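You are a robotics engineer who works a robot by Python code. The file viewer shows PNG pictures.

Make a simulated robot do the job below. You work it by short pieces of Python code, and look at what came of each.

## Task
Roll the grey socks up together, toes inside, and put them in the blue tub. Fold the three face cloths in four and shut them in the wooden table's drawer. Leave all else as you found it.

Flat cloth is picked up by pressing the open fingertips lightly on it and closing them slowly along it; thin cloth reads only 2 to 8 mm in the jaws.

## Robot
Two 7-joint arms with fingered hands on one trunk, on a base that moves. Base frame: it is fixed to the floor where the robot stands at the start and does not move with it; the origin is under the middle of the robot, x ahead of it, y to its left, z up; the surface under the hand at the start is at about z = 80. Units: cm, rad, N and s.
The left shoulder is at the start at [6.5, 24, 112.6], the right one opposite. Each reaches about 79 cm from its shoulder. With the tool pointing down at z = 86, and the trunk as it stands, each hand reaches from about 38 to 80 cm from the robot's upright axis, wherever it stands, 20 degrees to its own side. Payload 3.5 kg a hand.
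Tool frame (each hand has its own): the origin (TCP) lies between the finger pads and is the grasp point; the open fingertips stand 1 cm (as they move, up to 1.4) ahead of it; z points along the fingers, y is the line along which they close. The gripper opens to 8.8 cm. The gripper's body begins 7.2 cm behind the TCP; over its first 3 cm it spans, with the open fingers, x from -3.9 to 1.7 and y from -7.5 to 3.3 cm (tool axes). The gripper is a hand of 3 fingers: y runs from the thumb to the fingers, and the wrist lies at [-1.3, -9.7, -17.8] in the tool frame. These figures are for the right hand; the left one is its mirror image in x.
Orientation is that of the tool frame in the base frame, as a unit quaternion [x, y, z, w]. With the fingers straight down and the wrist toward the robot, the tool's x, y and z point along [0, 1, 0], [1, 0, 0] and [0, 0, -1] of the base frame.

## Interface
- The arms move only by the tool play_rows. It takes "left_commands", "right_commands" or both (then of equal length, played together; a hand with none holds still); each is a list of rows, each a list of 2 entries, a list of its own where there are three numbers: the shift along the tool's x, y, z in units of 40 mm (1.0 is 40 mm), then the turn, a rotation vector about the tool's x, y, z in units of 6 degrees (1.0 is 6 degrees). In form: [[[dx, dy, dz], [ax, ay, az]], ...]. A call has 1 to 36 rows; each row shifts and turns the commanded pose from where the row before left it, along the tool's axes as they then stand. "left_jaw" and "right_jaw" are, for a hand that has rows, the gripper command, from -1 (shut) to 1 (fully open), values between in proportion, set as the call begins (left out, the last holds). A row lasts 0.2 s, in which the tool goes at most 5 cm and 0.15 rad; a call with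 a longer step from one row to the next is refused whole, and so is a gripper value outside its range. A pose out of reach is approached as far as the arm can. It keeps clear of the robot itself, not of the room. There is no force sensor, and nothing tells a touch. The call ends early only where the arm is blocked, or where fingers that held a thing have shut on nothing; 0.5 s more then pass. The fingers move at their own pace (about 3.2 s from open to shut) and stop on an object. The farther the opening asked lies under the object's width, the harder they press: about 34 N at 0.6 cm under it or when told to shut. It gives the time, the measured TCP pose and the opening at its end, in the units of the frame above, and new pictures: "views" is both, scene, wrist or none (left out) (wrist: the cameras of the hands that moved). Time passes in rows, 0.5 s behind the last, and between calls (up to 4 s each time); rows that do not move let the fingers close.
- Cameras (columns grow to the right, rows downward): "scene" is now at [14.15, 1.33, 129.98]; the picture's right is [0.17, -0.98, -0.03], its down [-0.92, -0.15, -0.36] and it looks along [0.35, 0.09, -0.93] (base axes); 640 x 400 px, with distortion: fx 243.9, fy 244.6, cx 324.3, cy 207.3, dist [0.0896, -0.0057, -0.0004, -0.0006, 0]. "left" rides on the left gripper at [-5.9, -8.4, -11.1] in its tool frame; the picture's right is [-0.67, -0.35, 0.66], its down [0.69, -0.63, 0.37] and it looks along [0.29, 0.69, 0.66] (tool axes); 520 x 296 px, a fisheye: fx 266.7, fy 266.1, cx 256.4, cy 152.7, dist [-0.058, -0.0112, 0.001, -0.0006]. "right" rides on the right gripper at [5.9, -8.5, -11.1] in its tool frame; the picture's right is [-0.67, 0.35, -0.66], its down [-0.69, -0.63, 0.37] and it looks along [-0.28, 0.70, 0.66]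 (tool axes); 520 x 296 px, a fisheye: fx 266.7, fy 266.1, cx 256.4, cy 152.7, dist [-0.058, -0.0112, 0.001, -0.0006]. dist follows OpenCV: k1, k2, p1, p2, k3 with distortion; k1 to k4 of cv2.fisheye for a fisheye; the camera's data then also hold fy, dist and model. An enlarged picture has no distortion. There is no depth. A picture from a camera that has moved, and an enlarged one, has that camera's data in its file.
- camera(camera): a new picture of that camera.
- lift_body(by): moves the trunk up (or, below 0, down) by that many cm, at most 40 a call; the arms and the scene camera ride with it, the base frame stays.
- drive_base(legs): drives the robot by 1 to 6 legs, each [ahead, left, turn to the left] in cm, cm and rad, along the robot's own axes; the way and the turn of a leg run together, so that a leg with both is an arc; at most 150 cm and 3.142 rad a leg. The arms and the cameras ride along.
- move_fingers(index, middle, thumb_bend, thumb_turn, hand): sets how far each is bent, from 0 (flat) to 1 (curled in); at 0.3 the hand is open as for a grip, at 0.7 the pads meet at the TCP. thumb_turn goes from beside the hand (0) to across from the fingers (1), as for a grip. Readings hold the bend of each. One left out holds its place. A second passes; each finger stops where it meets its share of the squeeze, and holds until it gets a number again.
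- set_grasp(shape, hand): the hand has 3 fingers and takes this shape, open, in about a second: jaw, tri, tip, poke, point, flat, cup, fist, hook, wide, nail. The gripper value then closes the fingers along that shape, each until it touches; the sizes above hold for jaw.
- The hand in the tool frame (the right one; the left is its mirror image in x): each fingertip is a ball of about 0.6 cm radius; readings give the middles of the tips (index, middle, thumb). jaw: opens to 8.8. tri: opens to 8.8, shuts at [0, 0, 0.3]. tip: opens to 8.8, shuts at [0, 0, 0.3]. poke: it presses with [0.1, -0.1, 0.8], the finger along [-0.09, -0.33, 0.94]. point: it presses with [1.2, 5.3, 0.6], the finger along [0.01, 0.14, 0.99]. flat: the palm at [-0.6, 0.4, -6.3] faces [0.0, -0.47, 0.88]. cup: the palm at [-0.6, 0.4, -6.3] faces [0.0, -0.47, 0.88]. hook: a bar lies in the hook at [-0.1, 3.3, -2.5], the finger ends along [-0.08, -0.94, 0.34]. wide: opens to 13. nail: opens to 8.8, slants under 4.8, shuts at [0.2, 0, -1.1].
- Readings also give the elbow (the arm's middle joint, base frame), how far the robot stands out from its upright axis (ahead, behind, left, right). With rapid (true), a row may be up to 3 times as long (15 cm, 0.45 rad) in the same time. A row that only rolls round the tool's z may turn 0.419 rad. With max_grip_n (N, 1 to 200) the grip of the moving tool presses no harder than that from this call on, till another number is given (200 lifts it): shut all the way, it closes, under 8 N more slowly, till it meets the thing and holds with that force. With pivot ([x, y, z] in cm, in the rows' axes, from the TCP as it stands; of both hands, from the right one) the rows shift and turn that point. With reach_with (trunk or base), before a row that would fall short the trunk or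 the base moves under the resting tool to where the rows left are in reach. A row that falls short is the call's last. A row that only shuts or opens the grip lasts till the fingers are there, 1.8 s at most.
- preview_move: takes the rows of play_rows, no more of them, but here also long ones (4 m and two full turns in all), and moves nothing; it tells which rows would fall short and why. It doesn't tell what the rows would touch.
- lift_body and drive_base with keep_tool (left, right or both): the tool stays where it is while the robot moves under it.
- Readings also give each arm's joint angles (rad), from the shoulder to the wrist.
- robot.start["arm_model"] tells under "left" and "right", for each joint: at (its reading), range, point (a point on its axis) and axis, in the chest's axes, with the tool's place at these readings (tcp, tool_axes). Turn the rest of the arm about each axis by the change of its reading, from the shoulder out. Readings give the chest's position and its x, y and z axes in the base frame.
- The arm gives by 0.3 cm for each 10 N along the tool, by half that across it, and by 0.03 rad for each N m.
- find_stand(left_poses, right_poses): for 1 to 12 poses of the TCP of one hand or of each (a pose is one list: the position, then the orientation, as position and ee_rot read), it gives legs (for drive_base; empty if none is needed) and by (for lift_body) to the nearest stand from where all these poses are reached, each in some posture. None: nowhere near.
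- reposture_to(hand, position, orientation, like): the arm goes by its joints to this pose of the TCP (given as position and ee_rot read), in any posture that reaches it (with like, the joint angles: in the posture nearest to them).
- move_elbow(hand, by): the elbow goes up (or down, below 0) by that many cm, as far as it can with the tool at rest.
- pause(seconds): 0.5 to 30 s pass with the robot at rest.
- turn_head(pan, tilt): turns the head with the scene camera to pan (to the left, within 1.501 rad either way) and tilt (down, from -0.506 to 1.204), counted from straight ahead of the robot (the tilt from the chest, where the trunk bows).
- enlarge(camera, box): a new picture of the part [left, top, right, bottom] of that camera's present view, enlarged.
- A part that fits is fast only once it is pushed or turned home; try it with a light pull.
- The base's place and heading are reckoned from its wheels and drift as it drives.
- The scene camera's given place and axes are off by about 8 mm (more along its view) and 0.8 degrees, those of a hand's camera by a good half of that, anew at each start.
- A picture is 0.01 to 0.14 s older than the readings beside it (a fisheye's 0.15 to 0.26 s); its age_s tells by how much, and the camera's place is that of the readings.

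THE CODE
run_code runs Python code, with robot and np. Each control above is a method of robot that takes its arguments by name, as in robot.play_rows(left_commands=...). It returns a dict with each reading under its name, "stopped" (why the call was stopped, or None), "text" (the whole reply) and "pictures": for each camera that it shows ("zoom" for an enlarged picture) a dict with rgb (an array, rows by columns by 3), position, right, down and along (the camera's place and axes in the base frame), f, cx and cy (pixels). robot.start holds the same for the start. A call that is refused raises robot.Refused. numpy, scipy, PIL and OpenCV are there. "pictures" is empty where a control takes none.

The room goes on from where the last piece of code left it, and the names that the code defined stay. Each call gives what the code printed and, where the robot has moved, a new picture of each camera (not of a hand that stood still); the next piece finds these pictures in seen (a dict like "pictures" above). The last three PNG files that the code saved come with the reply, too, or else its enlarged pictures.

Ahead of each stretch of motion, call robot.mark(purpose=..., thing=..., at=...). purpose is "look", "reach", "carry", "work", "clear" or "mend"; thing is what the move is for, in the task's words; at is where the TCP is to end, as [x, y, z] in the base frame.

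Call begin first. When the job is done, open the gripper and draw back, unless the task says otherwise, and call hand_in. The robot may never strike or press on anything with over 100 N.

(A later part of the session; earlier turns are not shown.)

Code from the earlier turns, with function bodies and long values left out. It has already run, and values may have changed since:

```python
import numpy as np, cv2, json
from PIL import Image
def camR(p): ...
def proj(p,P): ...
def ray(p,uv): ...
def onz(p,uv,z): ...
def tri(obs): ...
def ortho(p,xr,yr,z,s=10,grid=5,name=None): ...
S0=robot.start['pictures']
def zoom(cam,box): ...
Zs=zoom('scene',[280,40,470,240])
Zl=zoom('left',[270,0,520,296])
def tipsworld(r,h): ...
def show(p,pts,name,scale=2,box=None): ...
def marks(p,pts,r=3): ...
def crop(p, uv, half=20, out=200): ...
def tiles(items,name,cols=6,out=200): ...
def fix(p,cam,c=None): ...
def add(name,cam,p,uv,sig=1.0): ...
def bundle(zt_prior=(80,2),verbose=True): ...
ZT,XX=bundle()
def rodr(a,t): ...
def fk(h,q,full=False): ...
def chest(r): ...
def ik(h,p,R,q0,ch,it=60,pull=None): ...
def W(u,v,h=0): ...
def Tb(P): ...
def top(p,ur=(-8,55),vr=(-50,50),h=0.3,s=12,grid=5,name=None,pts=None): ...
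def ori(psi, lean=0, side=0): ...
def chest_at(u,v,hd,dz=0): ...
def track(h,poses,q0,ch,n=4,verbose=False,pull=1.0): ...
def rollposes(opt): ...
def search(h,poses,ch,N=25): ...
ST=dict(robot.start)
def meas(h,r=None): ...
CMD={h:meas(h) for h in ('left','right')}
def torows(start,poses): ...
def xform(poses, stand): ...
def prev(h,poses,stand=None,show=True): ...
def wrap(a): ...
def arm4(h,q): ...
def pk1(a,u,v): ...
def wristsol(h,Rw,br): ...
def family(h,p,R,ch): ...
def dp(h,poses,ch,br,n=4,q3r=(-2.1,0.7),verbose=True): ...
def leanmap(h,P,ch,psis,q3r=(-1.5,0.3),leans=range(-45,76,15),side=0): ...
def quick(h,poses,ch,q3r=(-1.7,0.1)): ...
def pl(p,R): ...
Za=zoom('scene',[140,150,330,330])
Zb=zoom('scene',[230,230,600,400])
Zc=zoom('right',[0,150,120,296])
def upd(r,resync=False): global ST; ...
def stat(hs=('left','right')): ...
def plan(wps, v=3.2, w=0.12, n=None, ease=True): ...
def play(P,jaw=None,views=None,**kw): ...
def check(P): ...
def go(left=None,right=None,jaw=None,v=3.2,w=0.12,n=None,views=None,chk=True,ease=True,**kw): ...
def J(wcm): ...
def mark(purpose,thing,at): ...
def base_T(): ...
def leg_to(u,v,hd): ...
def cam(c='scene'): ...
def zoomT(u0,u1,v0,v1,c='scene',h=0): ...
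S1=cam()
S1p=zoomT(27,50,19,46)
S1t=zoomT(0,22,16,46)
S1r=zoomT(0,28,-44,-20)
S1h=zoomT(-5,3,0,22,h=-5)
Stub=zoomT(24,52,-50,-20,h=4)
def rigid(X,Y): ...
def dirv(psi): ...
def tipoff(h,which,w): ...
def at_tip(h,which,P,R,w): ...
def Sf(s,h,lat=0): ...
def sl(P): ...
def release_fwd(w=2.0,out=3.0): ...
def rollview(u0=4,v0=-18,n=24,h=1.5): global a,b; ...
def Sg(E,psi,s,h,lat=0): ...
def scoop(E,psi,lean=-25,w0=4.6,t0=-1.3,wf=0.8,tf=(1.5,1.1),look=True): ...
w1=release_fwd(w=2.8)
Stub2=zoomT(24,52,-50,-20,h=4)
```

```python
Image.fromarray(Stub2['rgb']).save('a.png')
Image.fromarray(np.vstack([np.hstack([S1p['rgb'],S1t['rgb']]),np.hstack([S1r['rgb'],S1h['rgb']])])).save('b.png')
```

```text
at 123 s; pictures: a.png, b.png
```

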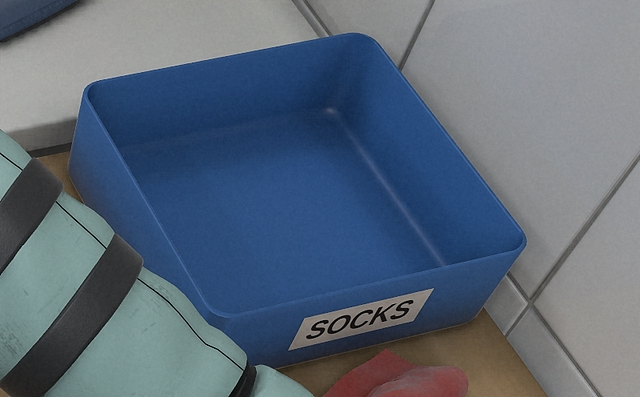

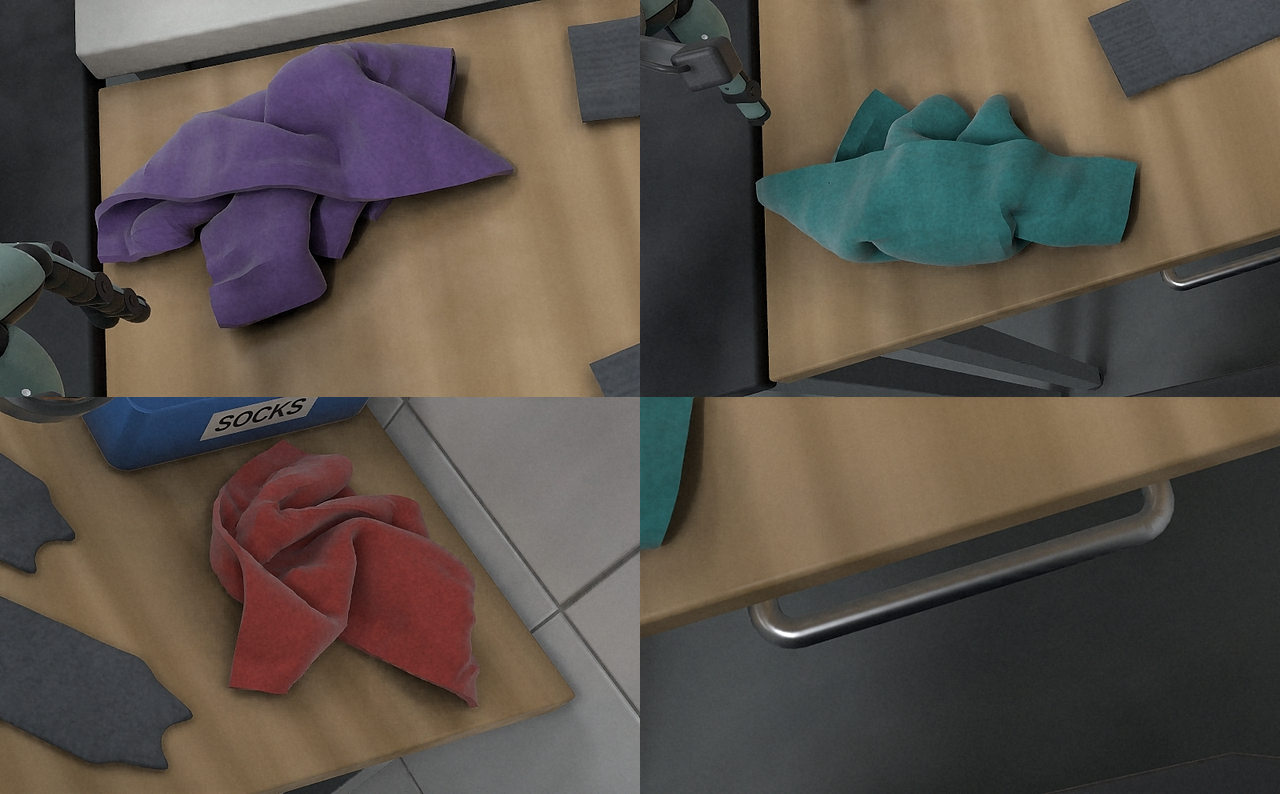

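```python
print('wall foot',Tb(onz(fix(Zb,'scene'),[(384,122),(365,225)],0)), Tb(onz(S1,[(410,245),(455,337)],0)))
print('tub bottom',Tb(onz(Stub,[(190,383),(470,320),(75,195)],ZT)).round(1))
for h in (6,7,8,9): print(h,Tb(onz(Stub2,[(213,320),(528,245),(362,30),(80,86)],ZT+h)).round(1).tolist())
for n,ua,ub in [('hL',(420,139),(1280-640-490+0,0))]: pass
print(tri([(fix(Za,'scene'),(419,138)),(S1h,(150,635-397))]), tri([(fix(Za,'scene'),(540,175)),(S1h,(512,527-397))]))
for o in ([(fix(Za,'scene'),(419,138)),(S1h,(148,238))],[(fix(Za,'scene'),(540,175)),(S1h,(515,130))]): print(Tb(tri(o)[0]))
```

```text
wall foot [[ 23.62 -46.54 -80.18]
 [ -5.08 -46.66 -80.18]] [[  4.95 -45.76 -80.18]
 [-40.42 -46.25 -80.18]]
tub bottom [[ 27.2 -23.    0. ]
 [ 27.  -43.4   0. ]
 [ 45.4 -22.3   0. ]]
6 [[26.6, -22.2, 6.0], [26.9, -43.6, 6.0], [48.5, -43.6, 6.0], [48.2, -22.4, 6.0]]
7 [[25.7, -21.4, 7.0], [26.0, -42.4, 7.0], [47.1, -42.3, 7.0], [46.8, -21.6, 7.0]]
8 [[24.8, -20.7, 8.0], [25.1, -41.2, 8.0], [45.7, -41.1, 8.0], [45.4, -20.8, 8.0]]
9 [[23.9, -19.9, 9.0], [24.2, -40.0, 9.0], [44.4, -39.9, 9.0], [44.1, -20.1, 9.0]]
(array([33.89, 17.73, 72.74]), [0.03, 0.03]) (array([31.88,  3.41, 71.8 ]), [0.21, 0.21])
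[-0.13 17.7  -7.74]
[ 0.03  3.1  -7.9 ]
at 123 s; pictures: none, as the robot has not moved
```

```python
pl_=fix(Zl,'left'); pr_=fix(Zc,'right')
d1=ray(pl_,(452,372))[0]*[1,-1,1]; o1=pl_['position']*[1,-1,1]; d2=ray(pr_,(236,238))[0]; o2=pr_['position']
for z in (80,70,60,50,40): print(z,o1+d1*(z-o1[2])/d1[2],o2+d2*(z-o2[2])/d2[2])
wl=fix(zoom('left',[300,150,520,296]),'left'); wr=fix(zoom('right',[0,0,300,296]),'right')
Image.fromarray(np.hstack([wl['rgb'],wr['rgb']])).save('a.png')
for st in [(-28,6,-12),(-28,8,-18),(-28,8,-10),(-30,6,-18)]:
    ch=chest_at(*st)
    for psi,ln in [(0,0),(15,0),(-10,0)]:
        o=dp('right',[(W(33,-31,14),ori(psi,ln)),(W(38,-32,6),ori(psi,ln)),(W(35,-32,2),ori(psi,ln))],ch,-1,verbose=0)
        print(st,psi,ln,None if o is None else (round(o[2],2),[Tb(o[0][k][2]).round(0).tolist() for k in o[1]]))
```

```text
80 [ 33.8  -20.65  80.  ] [29.3  -9.55 80.  ]
70 [ 31.63 -19.96  70.  ] [ 27.47 -10.62  70.  ]
60 [ 29.45 -19.27  60.  ] [ 25.64 -11.68  60.  ]
50 [ 27.27 -18.59  50.  ] [ 23.81 -12.74  50.  ]
40 [ 25.09 -17.9   40.  ] [ 21.97 -13.8   40.  ]
(-28, 6, -12) 0 0 (np.float64(0.79), [[-4.0, -39.0, 25.0], [-0.0, -33.0, 23.0], [-3.0, -35.0, 20.0]])
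(-28, 6, -12) 15 0 (np.float64(0.63), [[-4.0, -39.0, 26.0], [0.0, -33.0, 25.0], [-3.0, -35.0, 21.0]])
(-28, 6, -12) -10 0 (np.float64(0.84), [[-4.0, -38.0, 25.0], [-0.0, -33.0, 23.0], [-3.0, -35.0, 20.0]])
(-28, 8, -18) 0 0 None
(-28, 8, -18) 15 0 None
(-28, 8, -18) -10 0 (np.float64(0.44), [[-4.0, -34.0, 25.0], [-0.0, -27.0, 26.0], [-3.0, -31.0, 21.0]])
(-28, 8, -10) 0 0 (np.float64(0.81), [[-4.0, -38.0, 26.0], [-0.0, -33.0, 23.0], [-3.0, -35.0, 20.0]])
(-28, 8, -10) 15 0 (np.float64(0.65), [[-4.0, -38.0, 26.0], [0.0, -32.0, 25.0], [-3.0, -34.0, 21.0]])
(-28, 8, -10) -10 0 (np.float64(0.87), [[-4.0, -38.0, 25.0], [-0.0, -32.0, 23.0], [-3.0, -34.0, 20.0]])
(-30, 6, -18) 0 0 None
(-30, 6, -18) 15 0 None
(-30, 6, -18) -10 0 None
at 125 s; pictures: a.png
```

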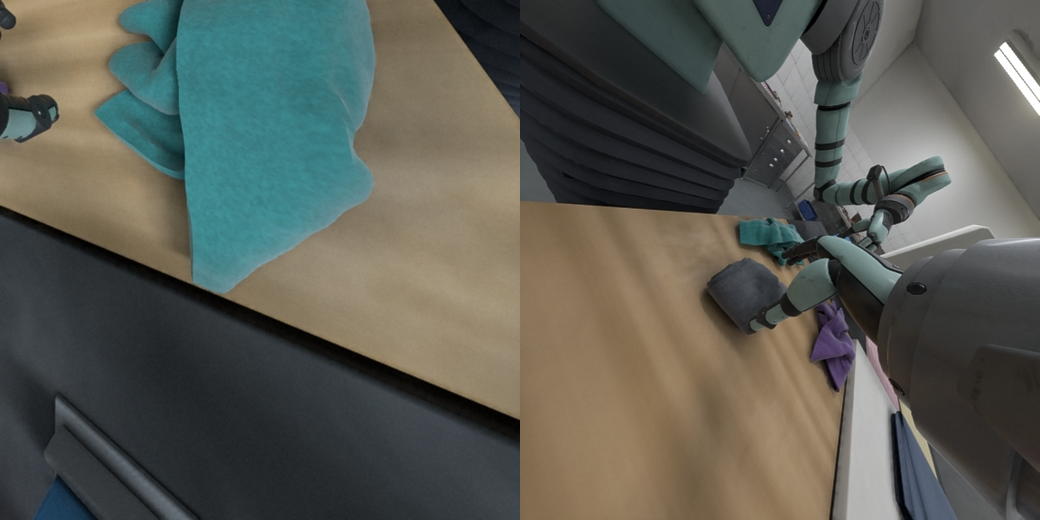

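```python
mark('reach','grey socks',W(16.5,13.2,1))
Rg=ori(111,0)
r=go(right=[(W(16.6,13.2,5),Rg),(W(16.6,13.2,0.95),Rg)],v=[2,1.2],jaw={'right':1})
r=go(right=[(W(16.6,13.2,0.95),Rg)],n=10,jaw={'right':J(3.2)}); stat(['right'])
mark('carry','grey socks',W(35.5,-31.3,1.5))
r=go(right=[(W(17,12,6),Rg)],v=1.5); stat(['right'])
rollview(4,0)
```

```text
right T [16.49 13.27  0.95] err [-0.1   0.08 -0.  ] rot err 0.007 w 1.78 q [ 0.93  0.23 -0.57  1.4   1.87 -1.97 -0.48]
right T [16.9  12.07  5.96] err [-0.08  0.08 -0.04] rot err 0.006 w 1.78 q [ 1.01  0.31 -0.58  1.48  2.02 -2.02 -0.35]
at 133 s; pictures: scene, right, c.png, a.png, b.png
```

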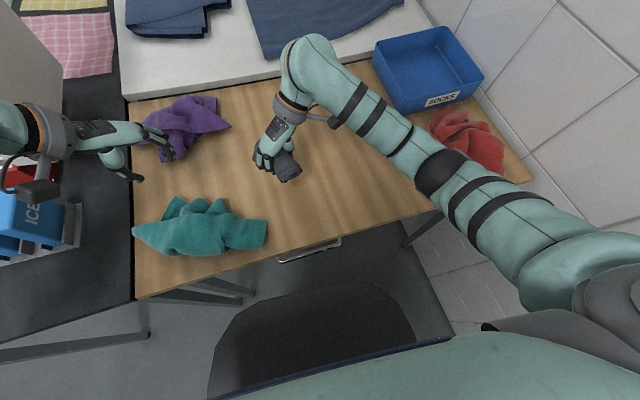

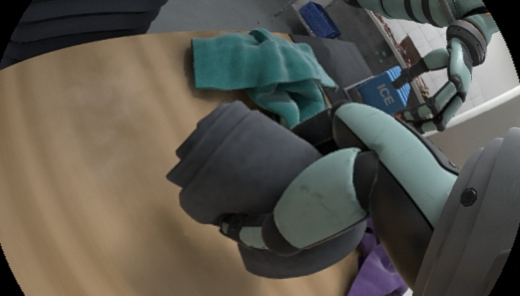

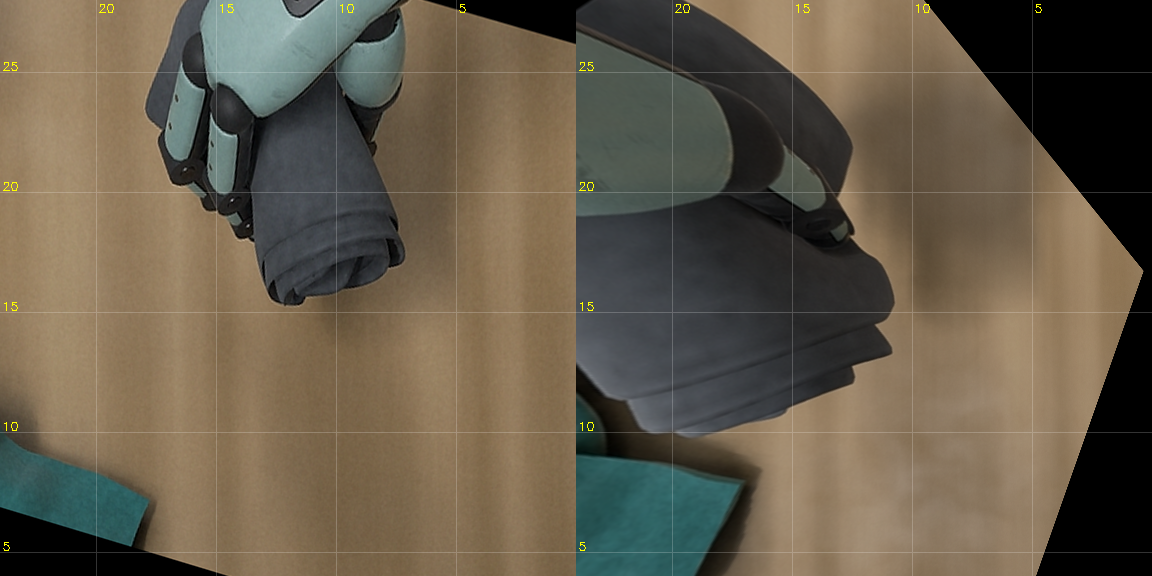

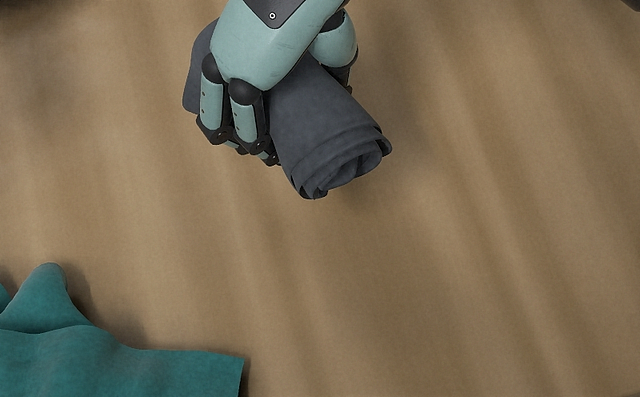

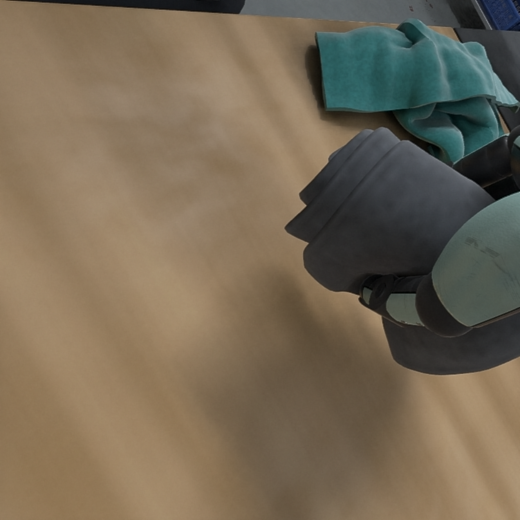

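```python
r=go(right=[(W(22,-2,11),ori(75,0)),(W(32,-24,11.5),ori(10,-3)),(W(36,-31.5,8),ori(-10,-4)),(W(36.3,-31.8,1.5),ori(-10,-4))],v=[3.2,3.2,2.5,1.6]); stat(['right']); print(Tb(ST['right_elbow']))
a=zoomT(24,52,-48,-20,h=4)
```

```text
right T [ 36.22 -31.84   1.53] err [-0.09 -0.02  0.03] rot err 0.003 w 1.76 q [ 0.92  0.67 -0.15  0.91  0.95 -1.12  0.35]
[ -3.24 -25.42  18.02]
at 143 s; pictures: scene, right, 277_zoom.png
```

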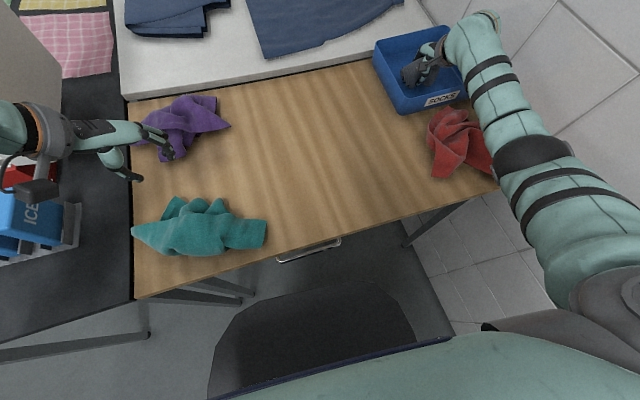

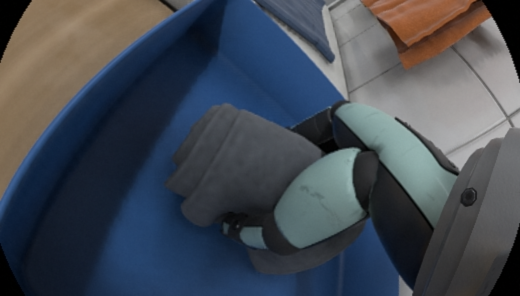

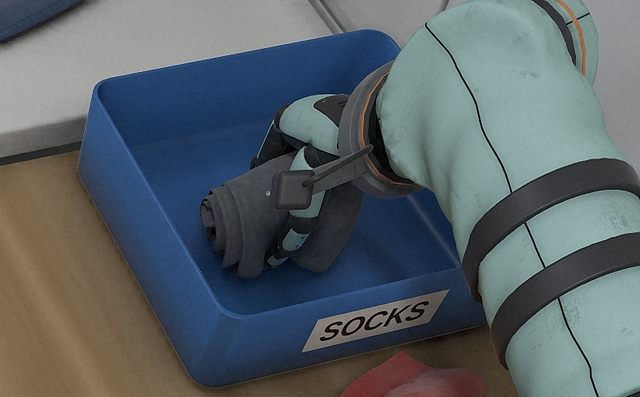

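```python
mark('clear','grey socks',W(24,-20,14))
r=go(right=[(W(37.3,-32,1.6),ori(-10,-4))],n=11,jaw={'right':1},ease=False)
r=go(right=[(W(37,-31.9,7),ori(-10,-4)),(W(34,-29,12),ori(-10,-4)),(W(23,-17,14),ori(-10,0))],v=[1.6,2.5,3]); stat(['right']); print(Tb(ST['right_elbow']))
a=zoomT(27,48,-43,-23,h=3); b=fix(zoom('right',[130,0,450,296]),'right')
```

```text
right T [ 22.85 -16.86  14.02] err [-0.12  0.17  0.02] rot err 0.005 w 8.03 q [ 0.74  0.75 -0.16  1.96  1.32 -2.13  1.35]
[ -7.88 -28.02  15.72]
at 151 s; pictures: scene, right, 284_zoom.png, 285_zoom.png
```

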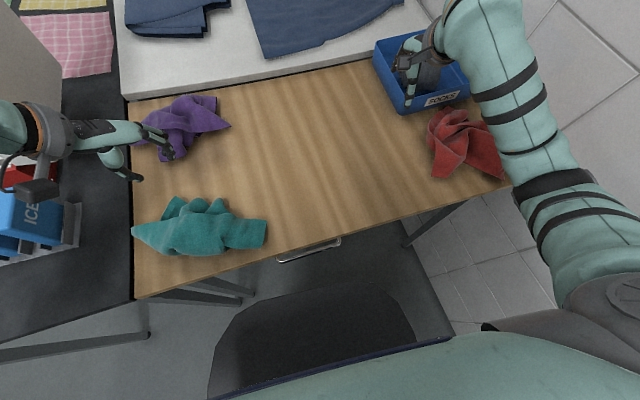

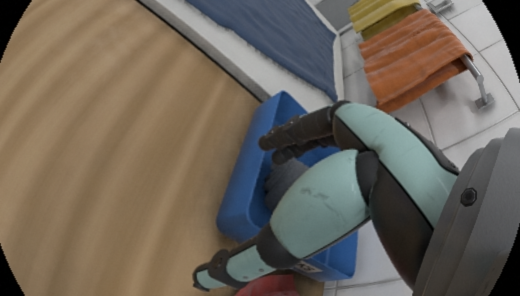

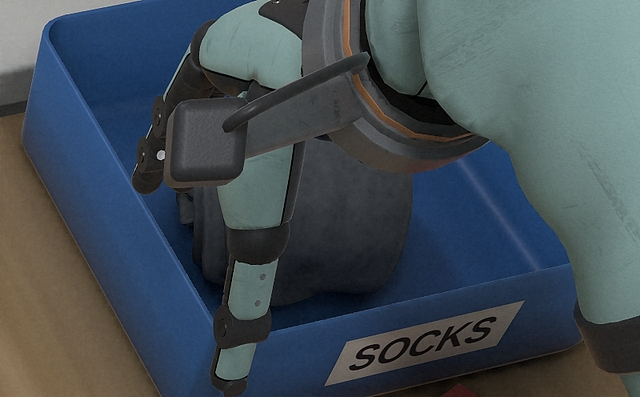

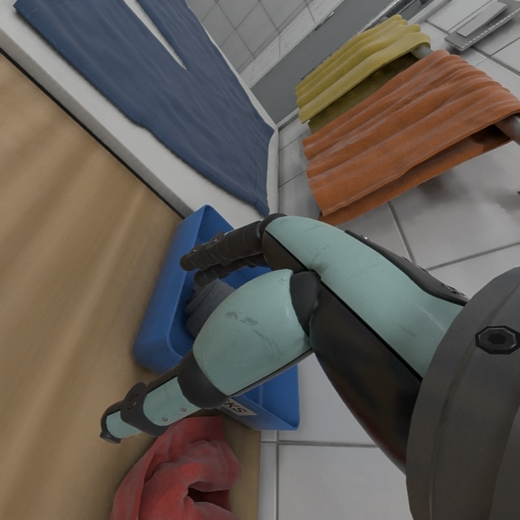

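```python
t1=zoomT(2,20,30,46,h=2); t2=zoomT(2,20,16,32,h=2); r1=zoomT(1,15,-40,-20,h=2); r2=zoomT(13,27,-42,-22,h=2)
Image.fromarray(np.vstack([np.hstack([t1['rgb'],t2['rgb']]),np.hstack([r1['rgb'],r2['rgb']])])).save('a.png')
l1=fix(zoom('left',[330,100,520,296]),'left'); l2=fix(zoom('left',[330,0,520,200]),'left')
Image.fromarray(np.hstack([l1['rgb'],l2['rgb']])).save('b.png')
p1=zoomT(28,50,30,46,h=2); p2=zoomT(28,50,19,35,h=2)
Image.fromarray(np.hstack([p1['rgb'],p2['rgb']])).save('c.png')
```

```text
at 156 s; pictures: a.png, b.png, c.png
```

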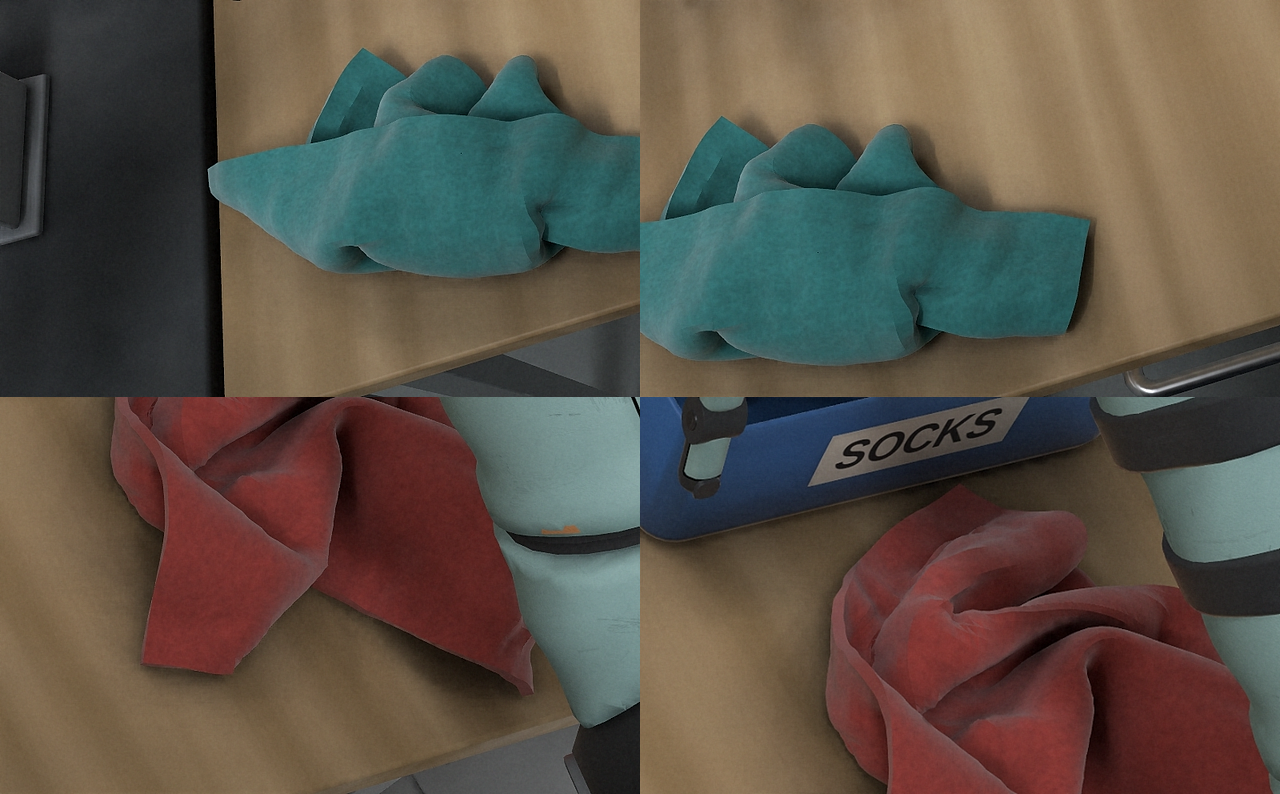

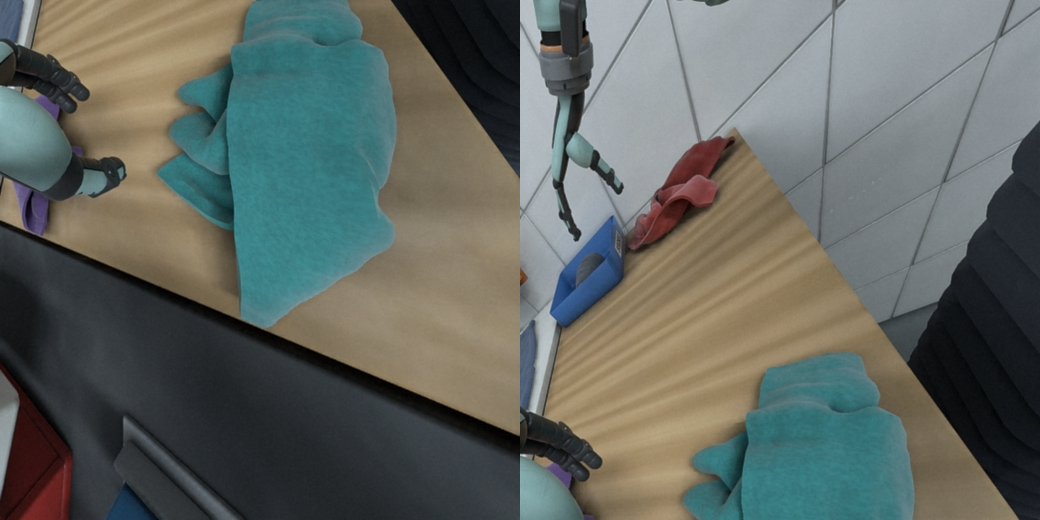

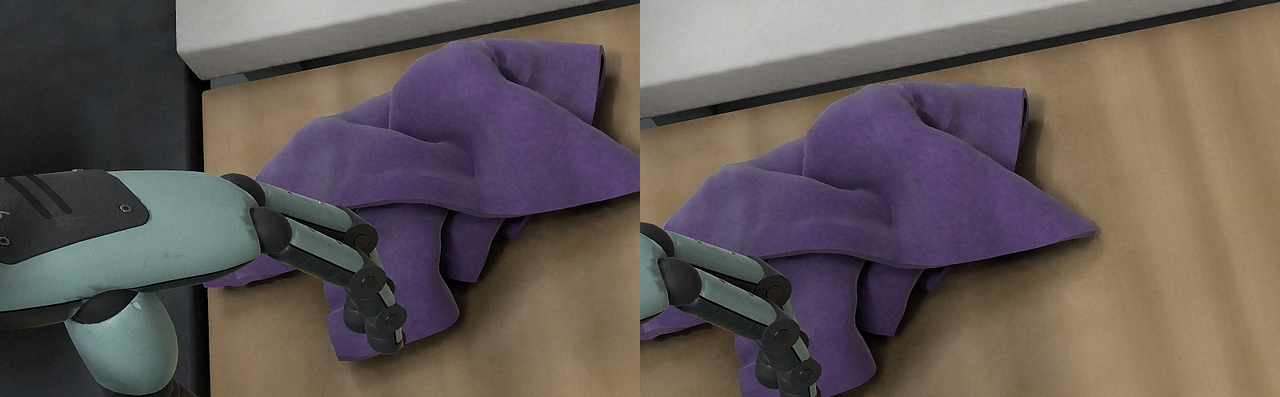

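```python
pl_=fix(Zl,'left')
def T3(name,*obs):
    X,e=tri(list(obs)); print(name,Tb(X).round(1),e); return X
T3('Ltip',(t1,(208,169)),(l1,(241,318)),(wl,(193,285)))
T3('Ltip2',(t1,(212,192)),(l1,(268,326)),(wl,(224,291)))
T3('Rcorner',(t2,(449,219)),(l2,(245,370)),(fix(S0['left'],'left'),(466,171)))
T3('Rfold',(t2,(427,334)),(l2,(338,353)),(fix(S0['left'],'left'),(478,248)))
T3('a',(t1,(362,48)),(l1,(158,173)))
print(Tb(onz(t1,[(208,169),(310,143),(410,115),(560,113)],ZT+2)))
```

```text
Ltip [13.2 43.5  2. ] [0.0, 0.07, 0.07]
Ltip2 [11.8 43.3  2. ] [0.04, 0.02, 0.03]
Rcorner [ 7.8 17.9  0.4] [0.07, 0.26, 0.19]
Rfold [ 2.2 20.   1. ] [0.4, 0.35, 0.12]
a [18.2 35.1  2.1] [0.02, 0.02]
[[13.23 43.54  2.  ]
 [13.2  38.25  2.  ]
 [13.32 32.9   2.  ]
 [11.06 24.94  2.  ]]
at 156 s; pictures: none, as the robot has not moved
```

```python
print(ST['clock']); stat()
zs=fix(Zs,'scene')
T3('tip',(S1p,(514,171)),(zs,(205,76)),(fix(S0['left'],'left'),(300,26)),(fix(S0['right'],'right'),(134,15)))
T3('Lcorner',(S1p,(100,262)),(zs,(49,39)))
T3('Lcurl',(S1p,(97,212)),(zs,(56,18)))
im,_=crop(zs,(120,50),90,640); im2,_=crop(S1p,(170,220),110,640); Image.fromarray(np.hstack([im,im2])).save('a.png')
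```

```text
150.2
left T [17.96 33.04 13.14] err [-0.03  0.05  0.14] rot err 0.004 w 4.58 q [ 0.55  0.84 -0.06  2.16  1.81 -1.92  0.54]
right T [ 22.85 -16.86  14.02] err [-0.12  0.17  0.02] rot err 0.005 w 8.03 q [ 0.74  0.75 -0.16  1.96  1.32 -2.13  1.35]
tip [36.2 21.1 -0. ] [0.18, 0.09, 0.22, 0.04]
Lcorner [35.  44.   1.1] [0.1, 0.1]
Lcurl [36.4 42.6  3.4] [0.19, 0.19]
at 156 s; pictures: a.png
```

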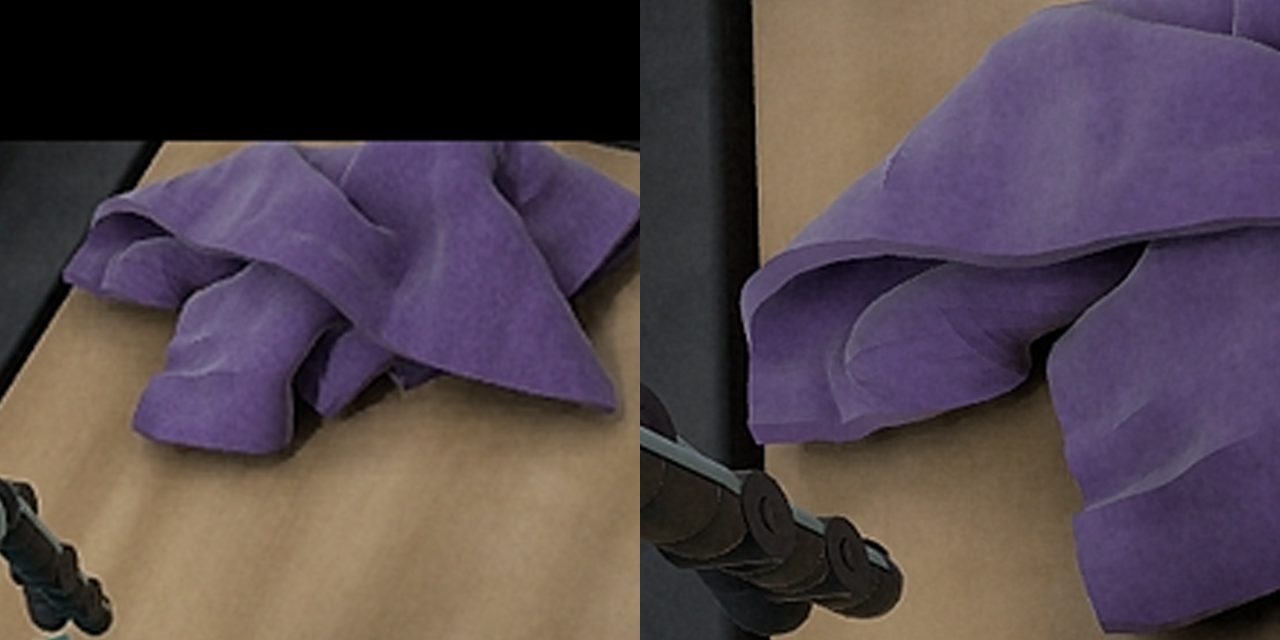

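```python
mark('reach','purple face cloth',W(37.1,23.5,0.8))
RL=ori(-20)
r=go(left=[(W(32,26,10),ori(-28)),(W(37.1,23.5,4.2),RL)],right=[(W(18,-14,14),ori(15,-10)),(W(15,-11,13),ori(35,-15))],jaw={'left':J(4.2),'right':J(4.2)}); stat(); print(Tb(ST['right_elbow']))
l1=fix(zoom('left',[200,90,420,296]),'left'); a=zoomT(27,48,-43,-23,h=3)
Image.fromarray(marks(l1,[W(36.2,21.1,0.2)]+[np.r_[t[:2],ZT+0.3] for t in tipsworld(ST,'left')])).save('a.png'); Image.fromarray(a['rgb']).save('b.png')
```

```text
left T [37.01 23.55  4.39] err [-0.08  0.06  0.19] rot err 0.002 w 4.07 q [ 0.93  0.41 -0.35  1.37  0.93 -1.55  0.73]
right T [ 14.89 -10.95  13.02] err [-0.1   0.07  0.02] rot err 0.004 w 4.14 q [ 0.37  0.7   0.08  2.23  1.54 -1.64  0.39]
[-17.44 -28.41  10.52]
at 159 s; pictures: scene, right, left, a.png, b.png
```

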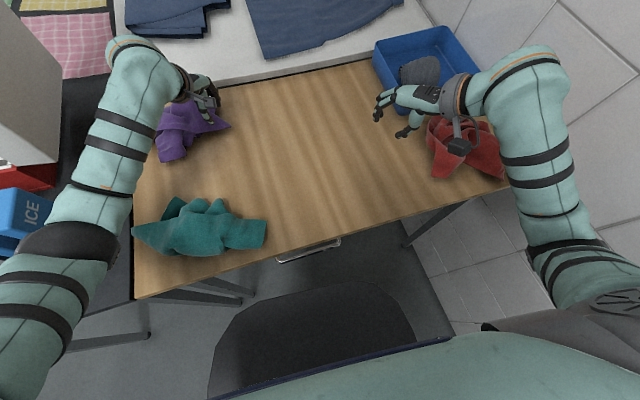

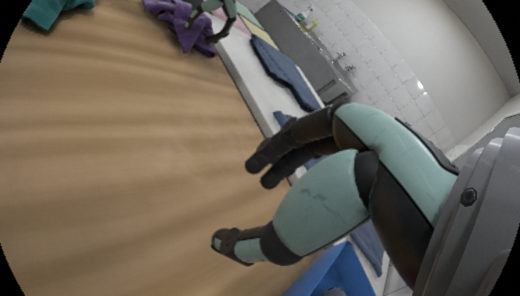

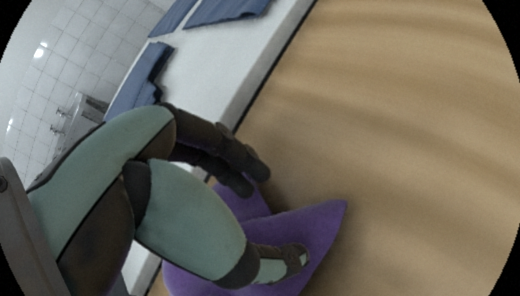

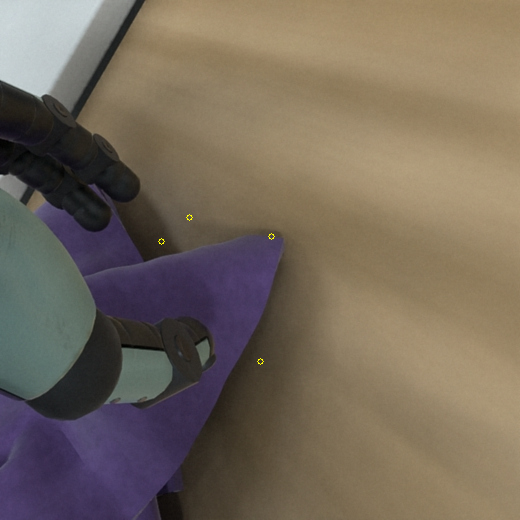

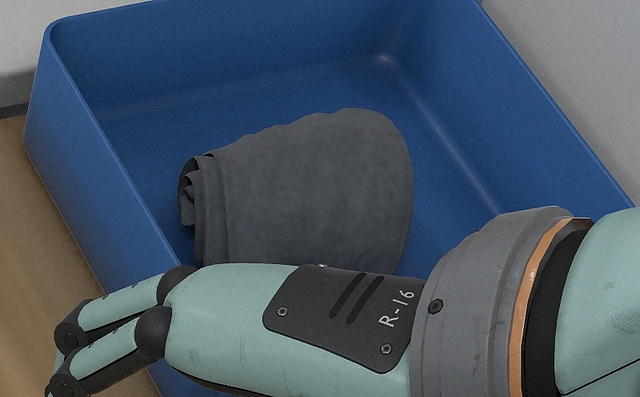

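```python
r=go(left=[(W(37.1,23.3,0.7),RL)],v=1.3)
r=go(left=[(W(37.1,23.3,0.7),RL)],n=8,jaw={'left':-1}); stat(['left'])
l1=fix(zoom('left',[200,90,420,296]),'left')
for ln in (-30,-45,-60):
    for psi in (-20,-50):
        o=dp('left',[(W(36,25,15),ori(-20,-10)),(W(32,23,32),ori(psi,ln)),(W(22,13,38),ori(psi,ln))],chest(ST),-1,verbose=0)
        print(psi,ln,None if o is None else (round(o[2],2),o[0][-1][0].round(1)))
```

```text
left T [37.04 23.34  0.94] err [-0.05  0.05  0.24] rot err 0.002 w 0.0 q [ 0.9   0.39 -0.38  1.31  0.87 -1.44  0.69]
-20 -30 (np.float64(0.39), array([ 1.5,  0.7, -0.6,  2.1,  1.4, -2.2,  1.8]))
-50 -30 (np.float64(0.47), array([ 1.3,  0.8, -0.4,  2. ,  1.5, -1.6,  1. ]))
-20 -45 (np.float64(0.26), array([ 1.2,  0.3, -0.4,  2.3,  0.8, -2.2,  1.4]))
-50 -45 (np.float64(0.34), array([ 1.2,  0.8, -0.4,  2.2,  1.2, -1.2,  1. ]))
-20 -60 (np.float64(0.19), array([ 1. ,  0.2, -0.4,  2.3,  0.3, -1.7,  1. ]))
-50 -60 (np.float64(0.27), array([ 0.9,  0.5, -0.2,  2.2,  0.9, -1.1,  0.7]))
at 164 s; pictures: scene, left, 311_zoom.png
```

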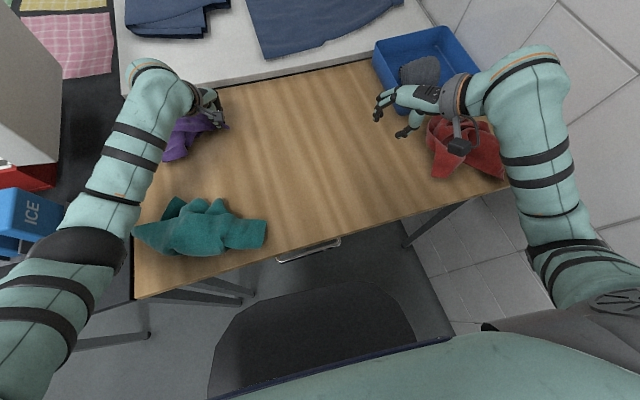

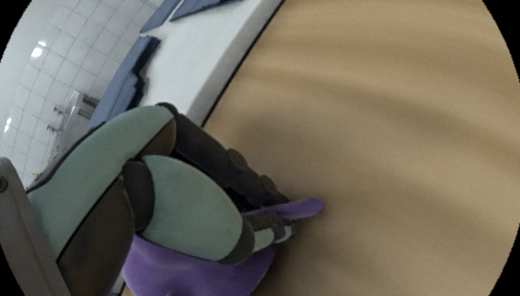

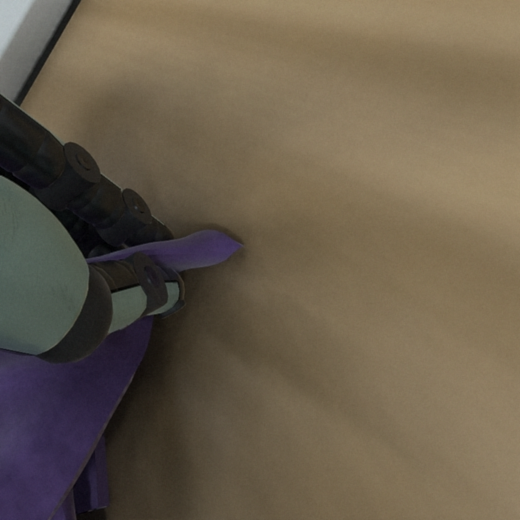

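```python
mark('carry','purple face cloth',W(24,10,38))
r=go(left=[(W(36.5,25,14),ori(-22,-8)),(W(34,24,32),ori(-35,-28)),(W(24,11,38),ori(-45,-38))],v=[3,3.5,2.8]); stat(['left'])
r=upd(robot.turn_head(pan=-0.08,tilt=0.82))
def vshot(c,P0,P1,name=None):
    p=cam(c); uv=proj(p,[W(u,v,h) for u in (P0[0],P1[0]) for v in (P0[1],P1[1]) for h in (P0[2],P1[2])]); H,Wd=p['rgb'].shape[:2]
    uv=uv[uv[:,0]>-5000]
    box=[max(0,uv[:,0].min()),max(0,uv[:,1].min()),min(Wd,uv[:,0].max()),min(H,uv[:,1].max())]
    z=fix(zoom(c,box),c)
    if name: Image.fromarray(z['rgb']).save(name)
    return z
a=vshot('scene',(18,0,0),(30,22,34),'a.png'); b=fix(zoom('right',[60,0,460,200]),'right'); Image.fromarray(b['rgb']).save('b.png')
```

```text
left T [23.84 10.96 38.13] err [-0.16 -0.02  0.13] rot err 0.005 w 0.0 q [ 1.23  0.44 -0.25  2.06  1.21 -1.73  0.96]
at 170 s; pictures: scene, left, a.png, b.png
```

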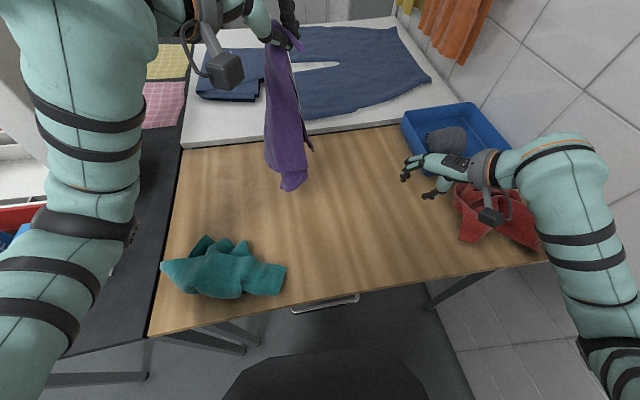

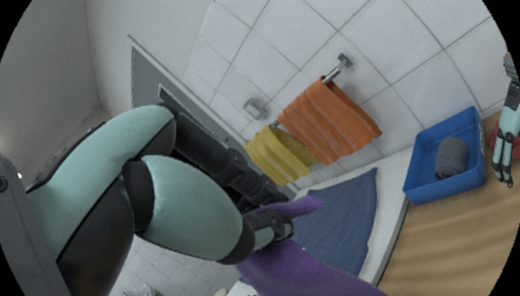

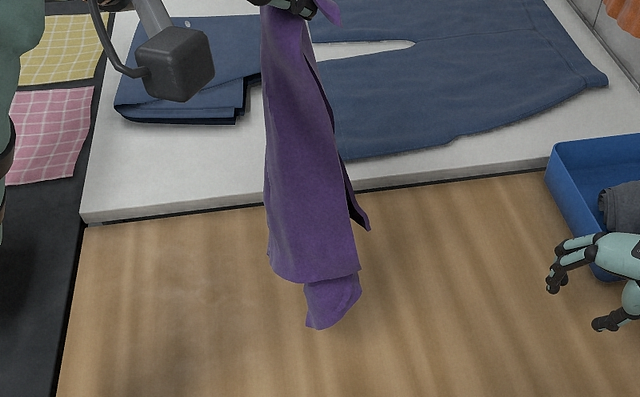

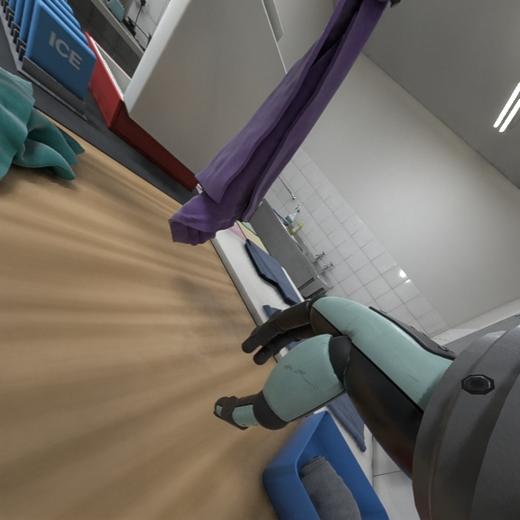

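```python
a=vshot('scene',(19,4,3),(29,15,20)); b=vshot('right',(19,6,3),(29,15,20))
a2=vshot('scene',(19,4,3),(29,15,20))
print(np.abs(a['rgb'].astype(float)-a2['rgb']).mean())
def side(*ps):
    H=max(p['rgb'].shape[0] for p in ps); return np.hstack([np.pad(p['rgb'],((0,H-p['rgb'].shape[0]),(0,0),(0,0))) for p in ps])
def bright(im,g=0.7): return (255*(im/255.)**g).astype(np.uint8)
Image.fromarray(bright(side(a,b))).save('a.png')
```

```text
3.145868755247691
at 176 s; pictures: a.png
```

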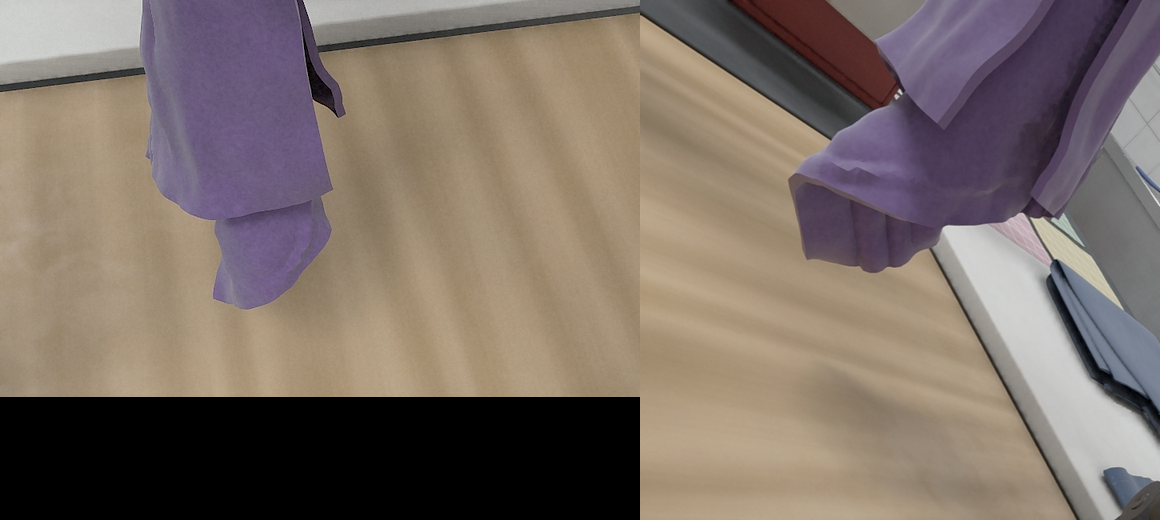

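```python
C1=T3('near corner',(a,(331,189)),(b,(305,128)))
T3('far corner',(a,(343,115)),(b,(418,217)))
T3('bottom',(a,(213,298)),(b,(166,259)))
T3('bottom2',(a,(247,309)),(b,(149,179)))
T3('bottomedge',(a,(216,219)),(b,(236,42)))
print(Tb(ray(a,(311,95))[0]*40+a['position']))
bw=fix(zoom('right',[130,0,400,140]),'right'); aw=vshot('scene',(21,7,15),(27,14,38))
Image.fromarray(bright(side(aw,bw))).save('a.png')
```

```text
near corner [21.5  9.4 15.8] [0.1, 0.1]
far corner [26.7  7.8 16.1] [0.47, 0.47]
bottom [25.2 16.1  4.4] [0.07, 0.07]
bottom2 [20.8 14.2  8.8] [0.08, 0.08]
bottomedge [21.3 14.9 15.2] [0.04, 0.04]
[16.89 10.43 26.08]
at 176 s; pictures: a.png
```

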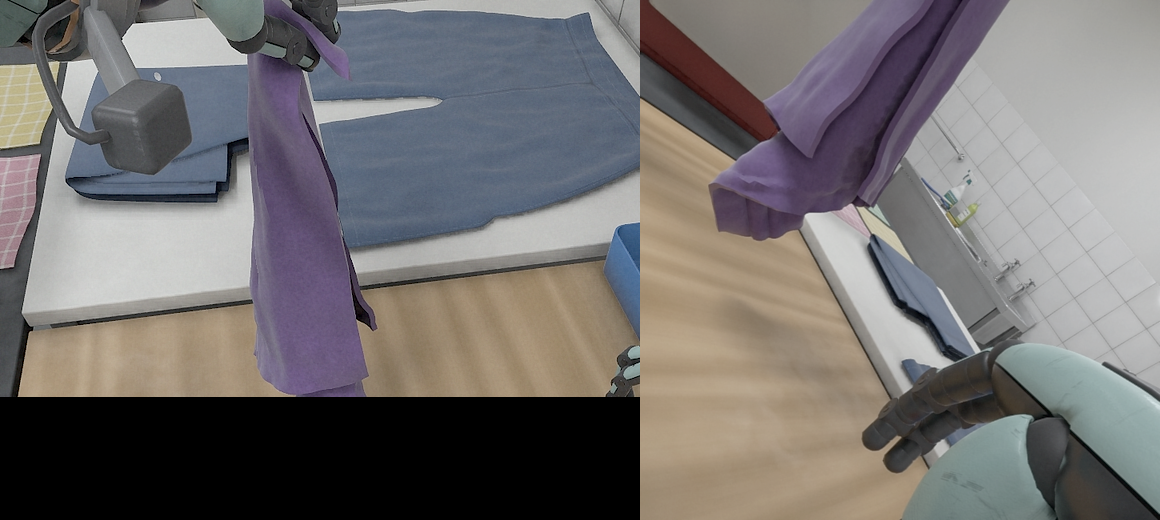

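```python
mark('reach','purple face cloth',W(21.4,10.7,17.1))
Rr=ori(0,0,80)
o=dp('right',[CMD['right'],(W(21.4,4,17.5),Rr),(W(21.4,10.7,17.1),Rr),(W(22,-2,30),ori(0,-30,20))],chest(ST),-1,verbose=2)
r=go(right=[(W(19.5,-3,17),ori(12,-5,55)),(W(21.4,5.5,17.6),Rr)],jaw={'right':J(3.4)}); stat(['right']); print(Tb(ST['right_elbow']))
a=vshot('scene',(19,4,10),(27,15,20)); b=fix(zoom('right',[130,90,350,296]),'right')
Image.fromarray(bright(np.hstack([np.pad(marks(a,[C1]),((0,123),(0,0),(0,0))),marks(b,[C1])]))).save('a.png')
```

```text
br -1 margin 0.21 jump 0.28 min|q6| 0.91
     [ 0.41  1.15 -0.2   2.22  1.47 -1.11  0.42] m 0.29 [-18. -36.  21.]
     [ 0.49  0.51 -0.2   1.9   1.61 -0.91  1.07] m 0.61 [-13. -23.   8.]
     [ 0.5   0.24 -0.2   1.91  1.36 -1.04  1.15] m 0.60 [-12. -15.   5.]
     [ 0.93  0.57 -0.2   2.3   1.09 -2.03  1.64] m 0.21 [ -2. -23.  17.]
right T [21.32  5.58 17.66] err [-0.07  0.09  0.06] rot err 0.004 w 3.34 q [ 0.47  0.23 -0.03  1.93  1.53 -1.21  1.1 ]
[-13.31 -15.55   5.22]
at 180 s; pictures: scene, right, a.png
```

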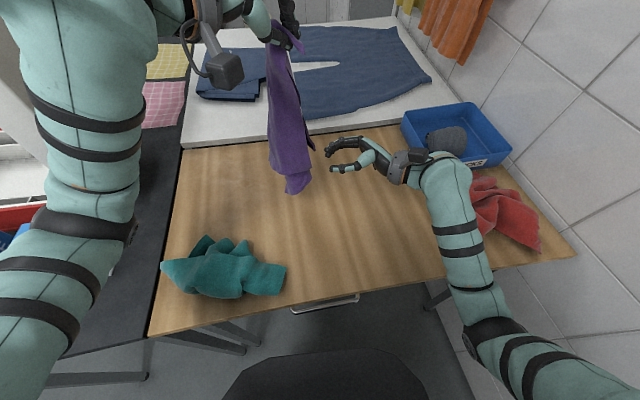

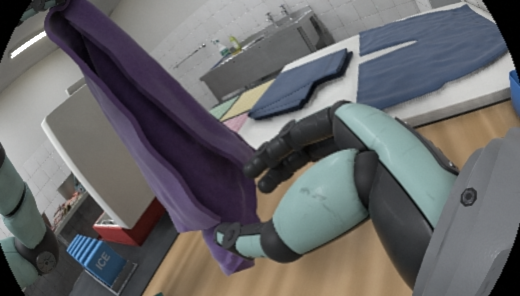

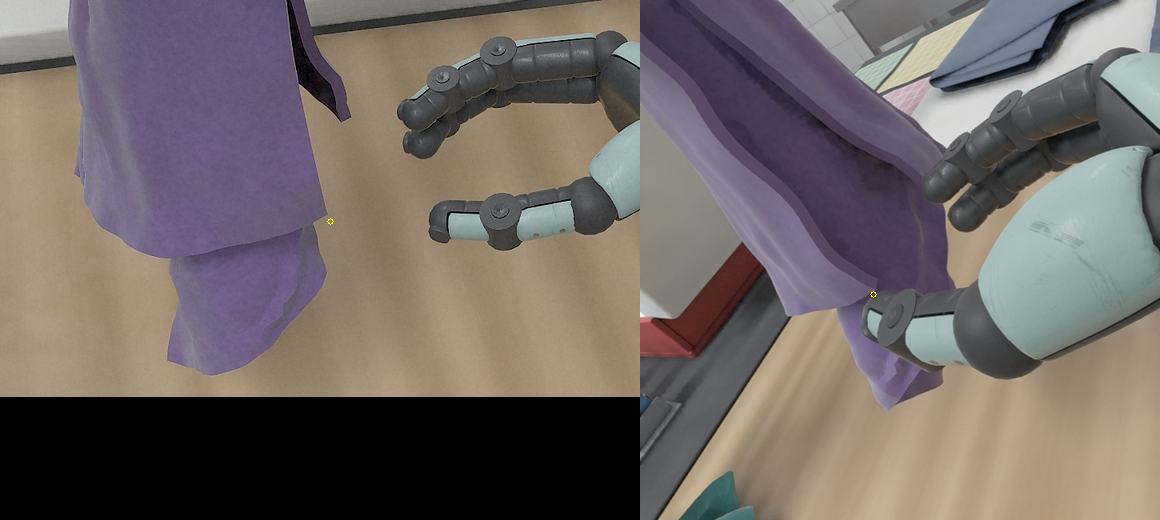

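```python
r=go(right=[(W(21.6,10.8,17.1),Rr)],v=1.5)
r=go(right=[(W(21.6,10.8,17.1),Rr)],n=6,jaw={'right':-1}); stat(['right'])
a=vshot('scene',(19,4,10),(27,15,20)); b=fix(zoom('right',[130,90,350,296]),'right')
Image.fromarray(bright(side(a,b))).save('a.png')
```

```text
right T [21.54 10.85 17.11] err [-0.05  0.06  0.01] rot err 0.004 w 0.0 q [ 0.5   0.23 -0.2   1.92  1.36 -1.04  1.15]
at 185 s; pictures: scene, right, a.png
```

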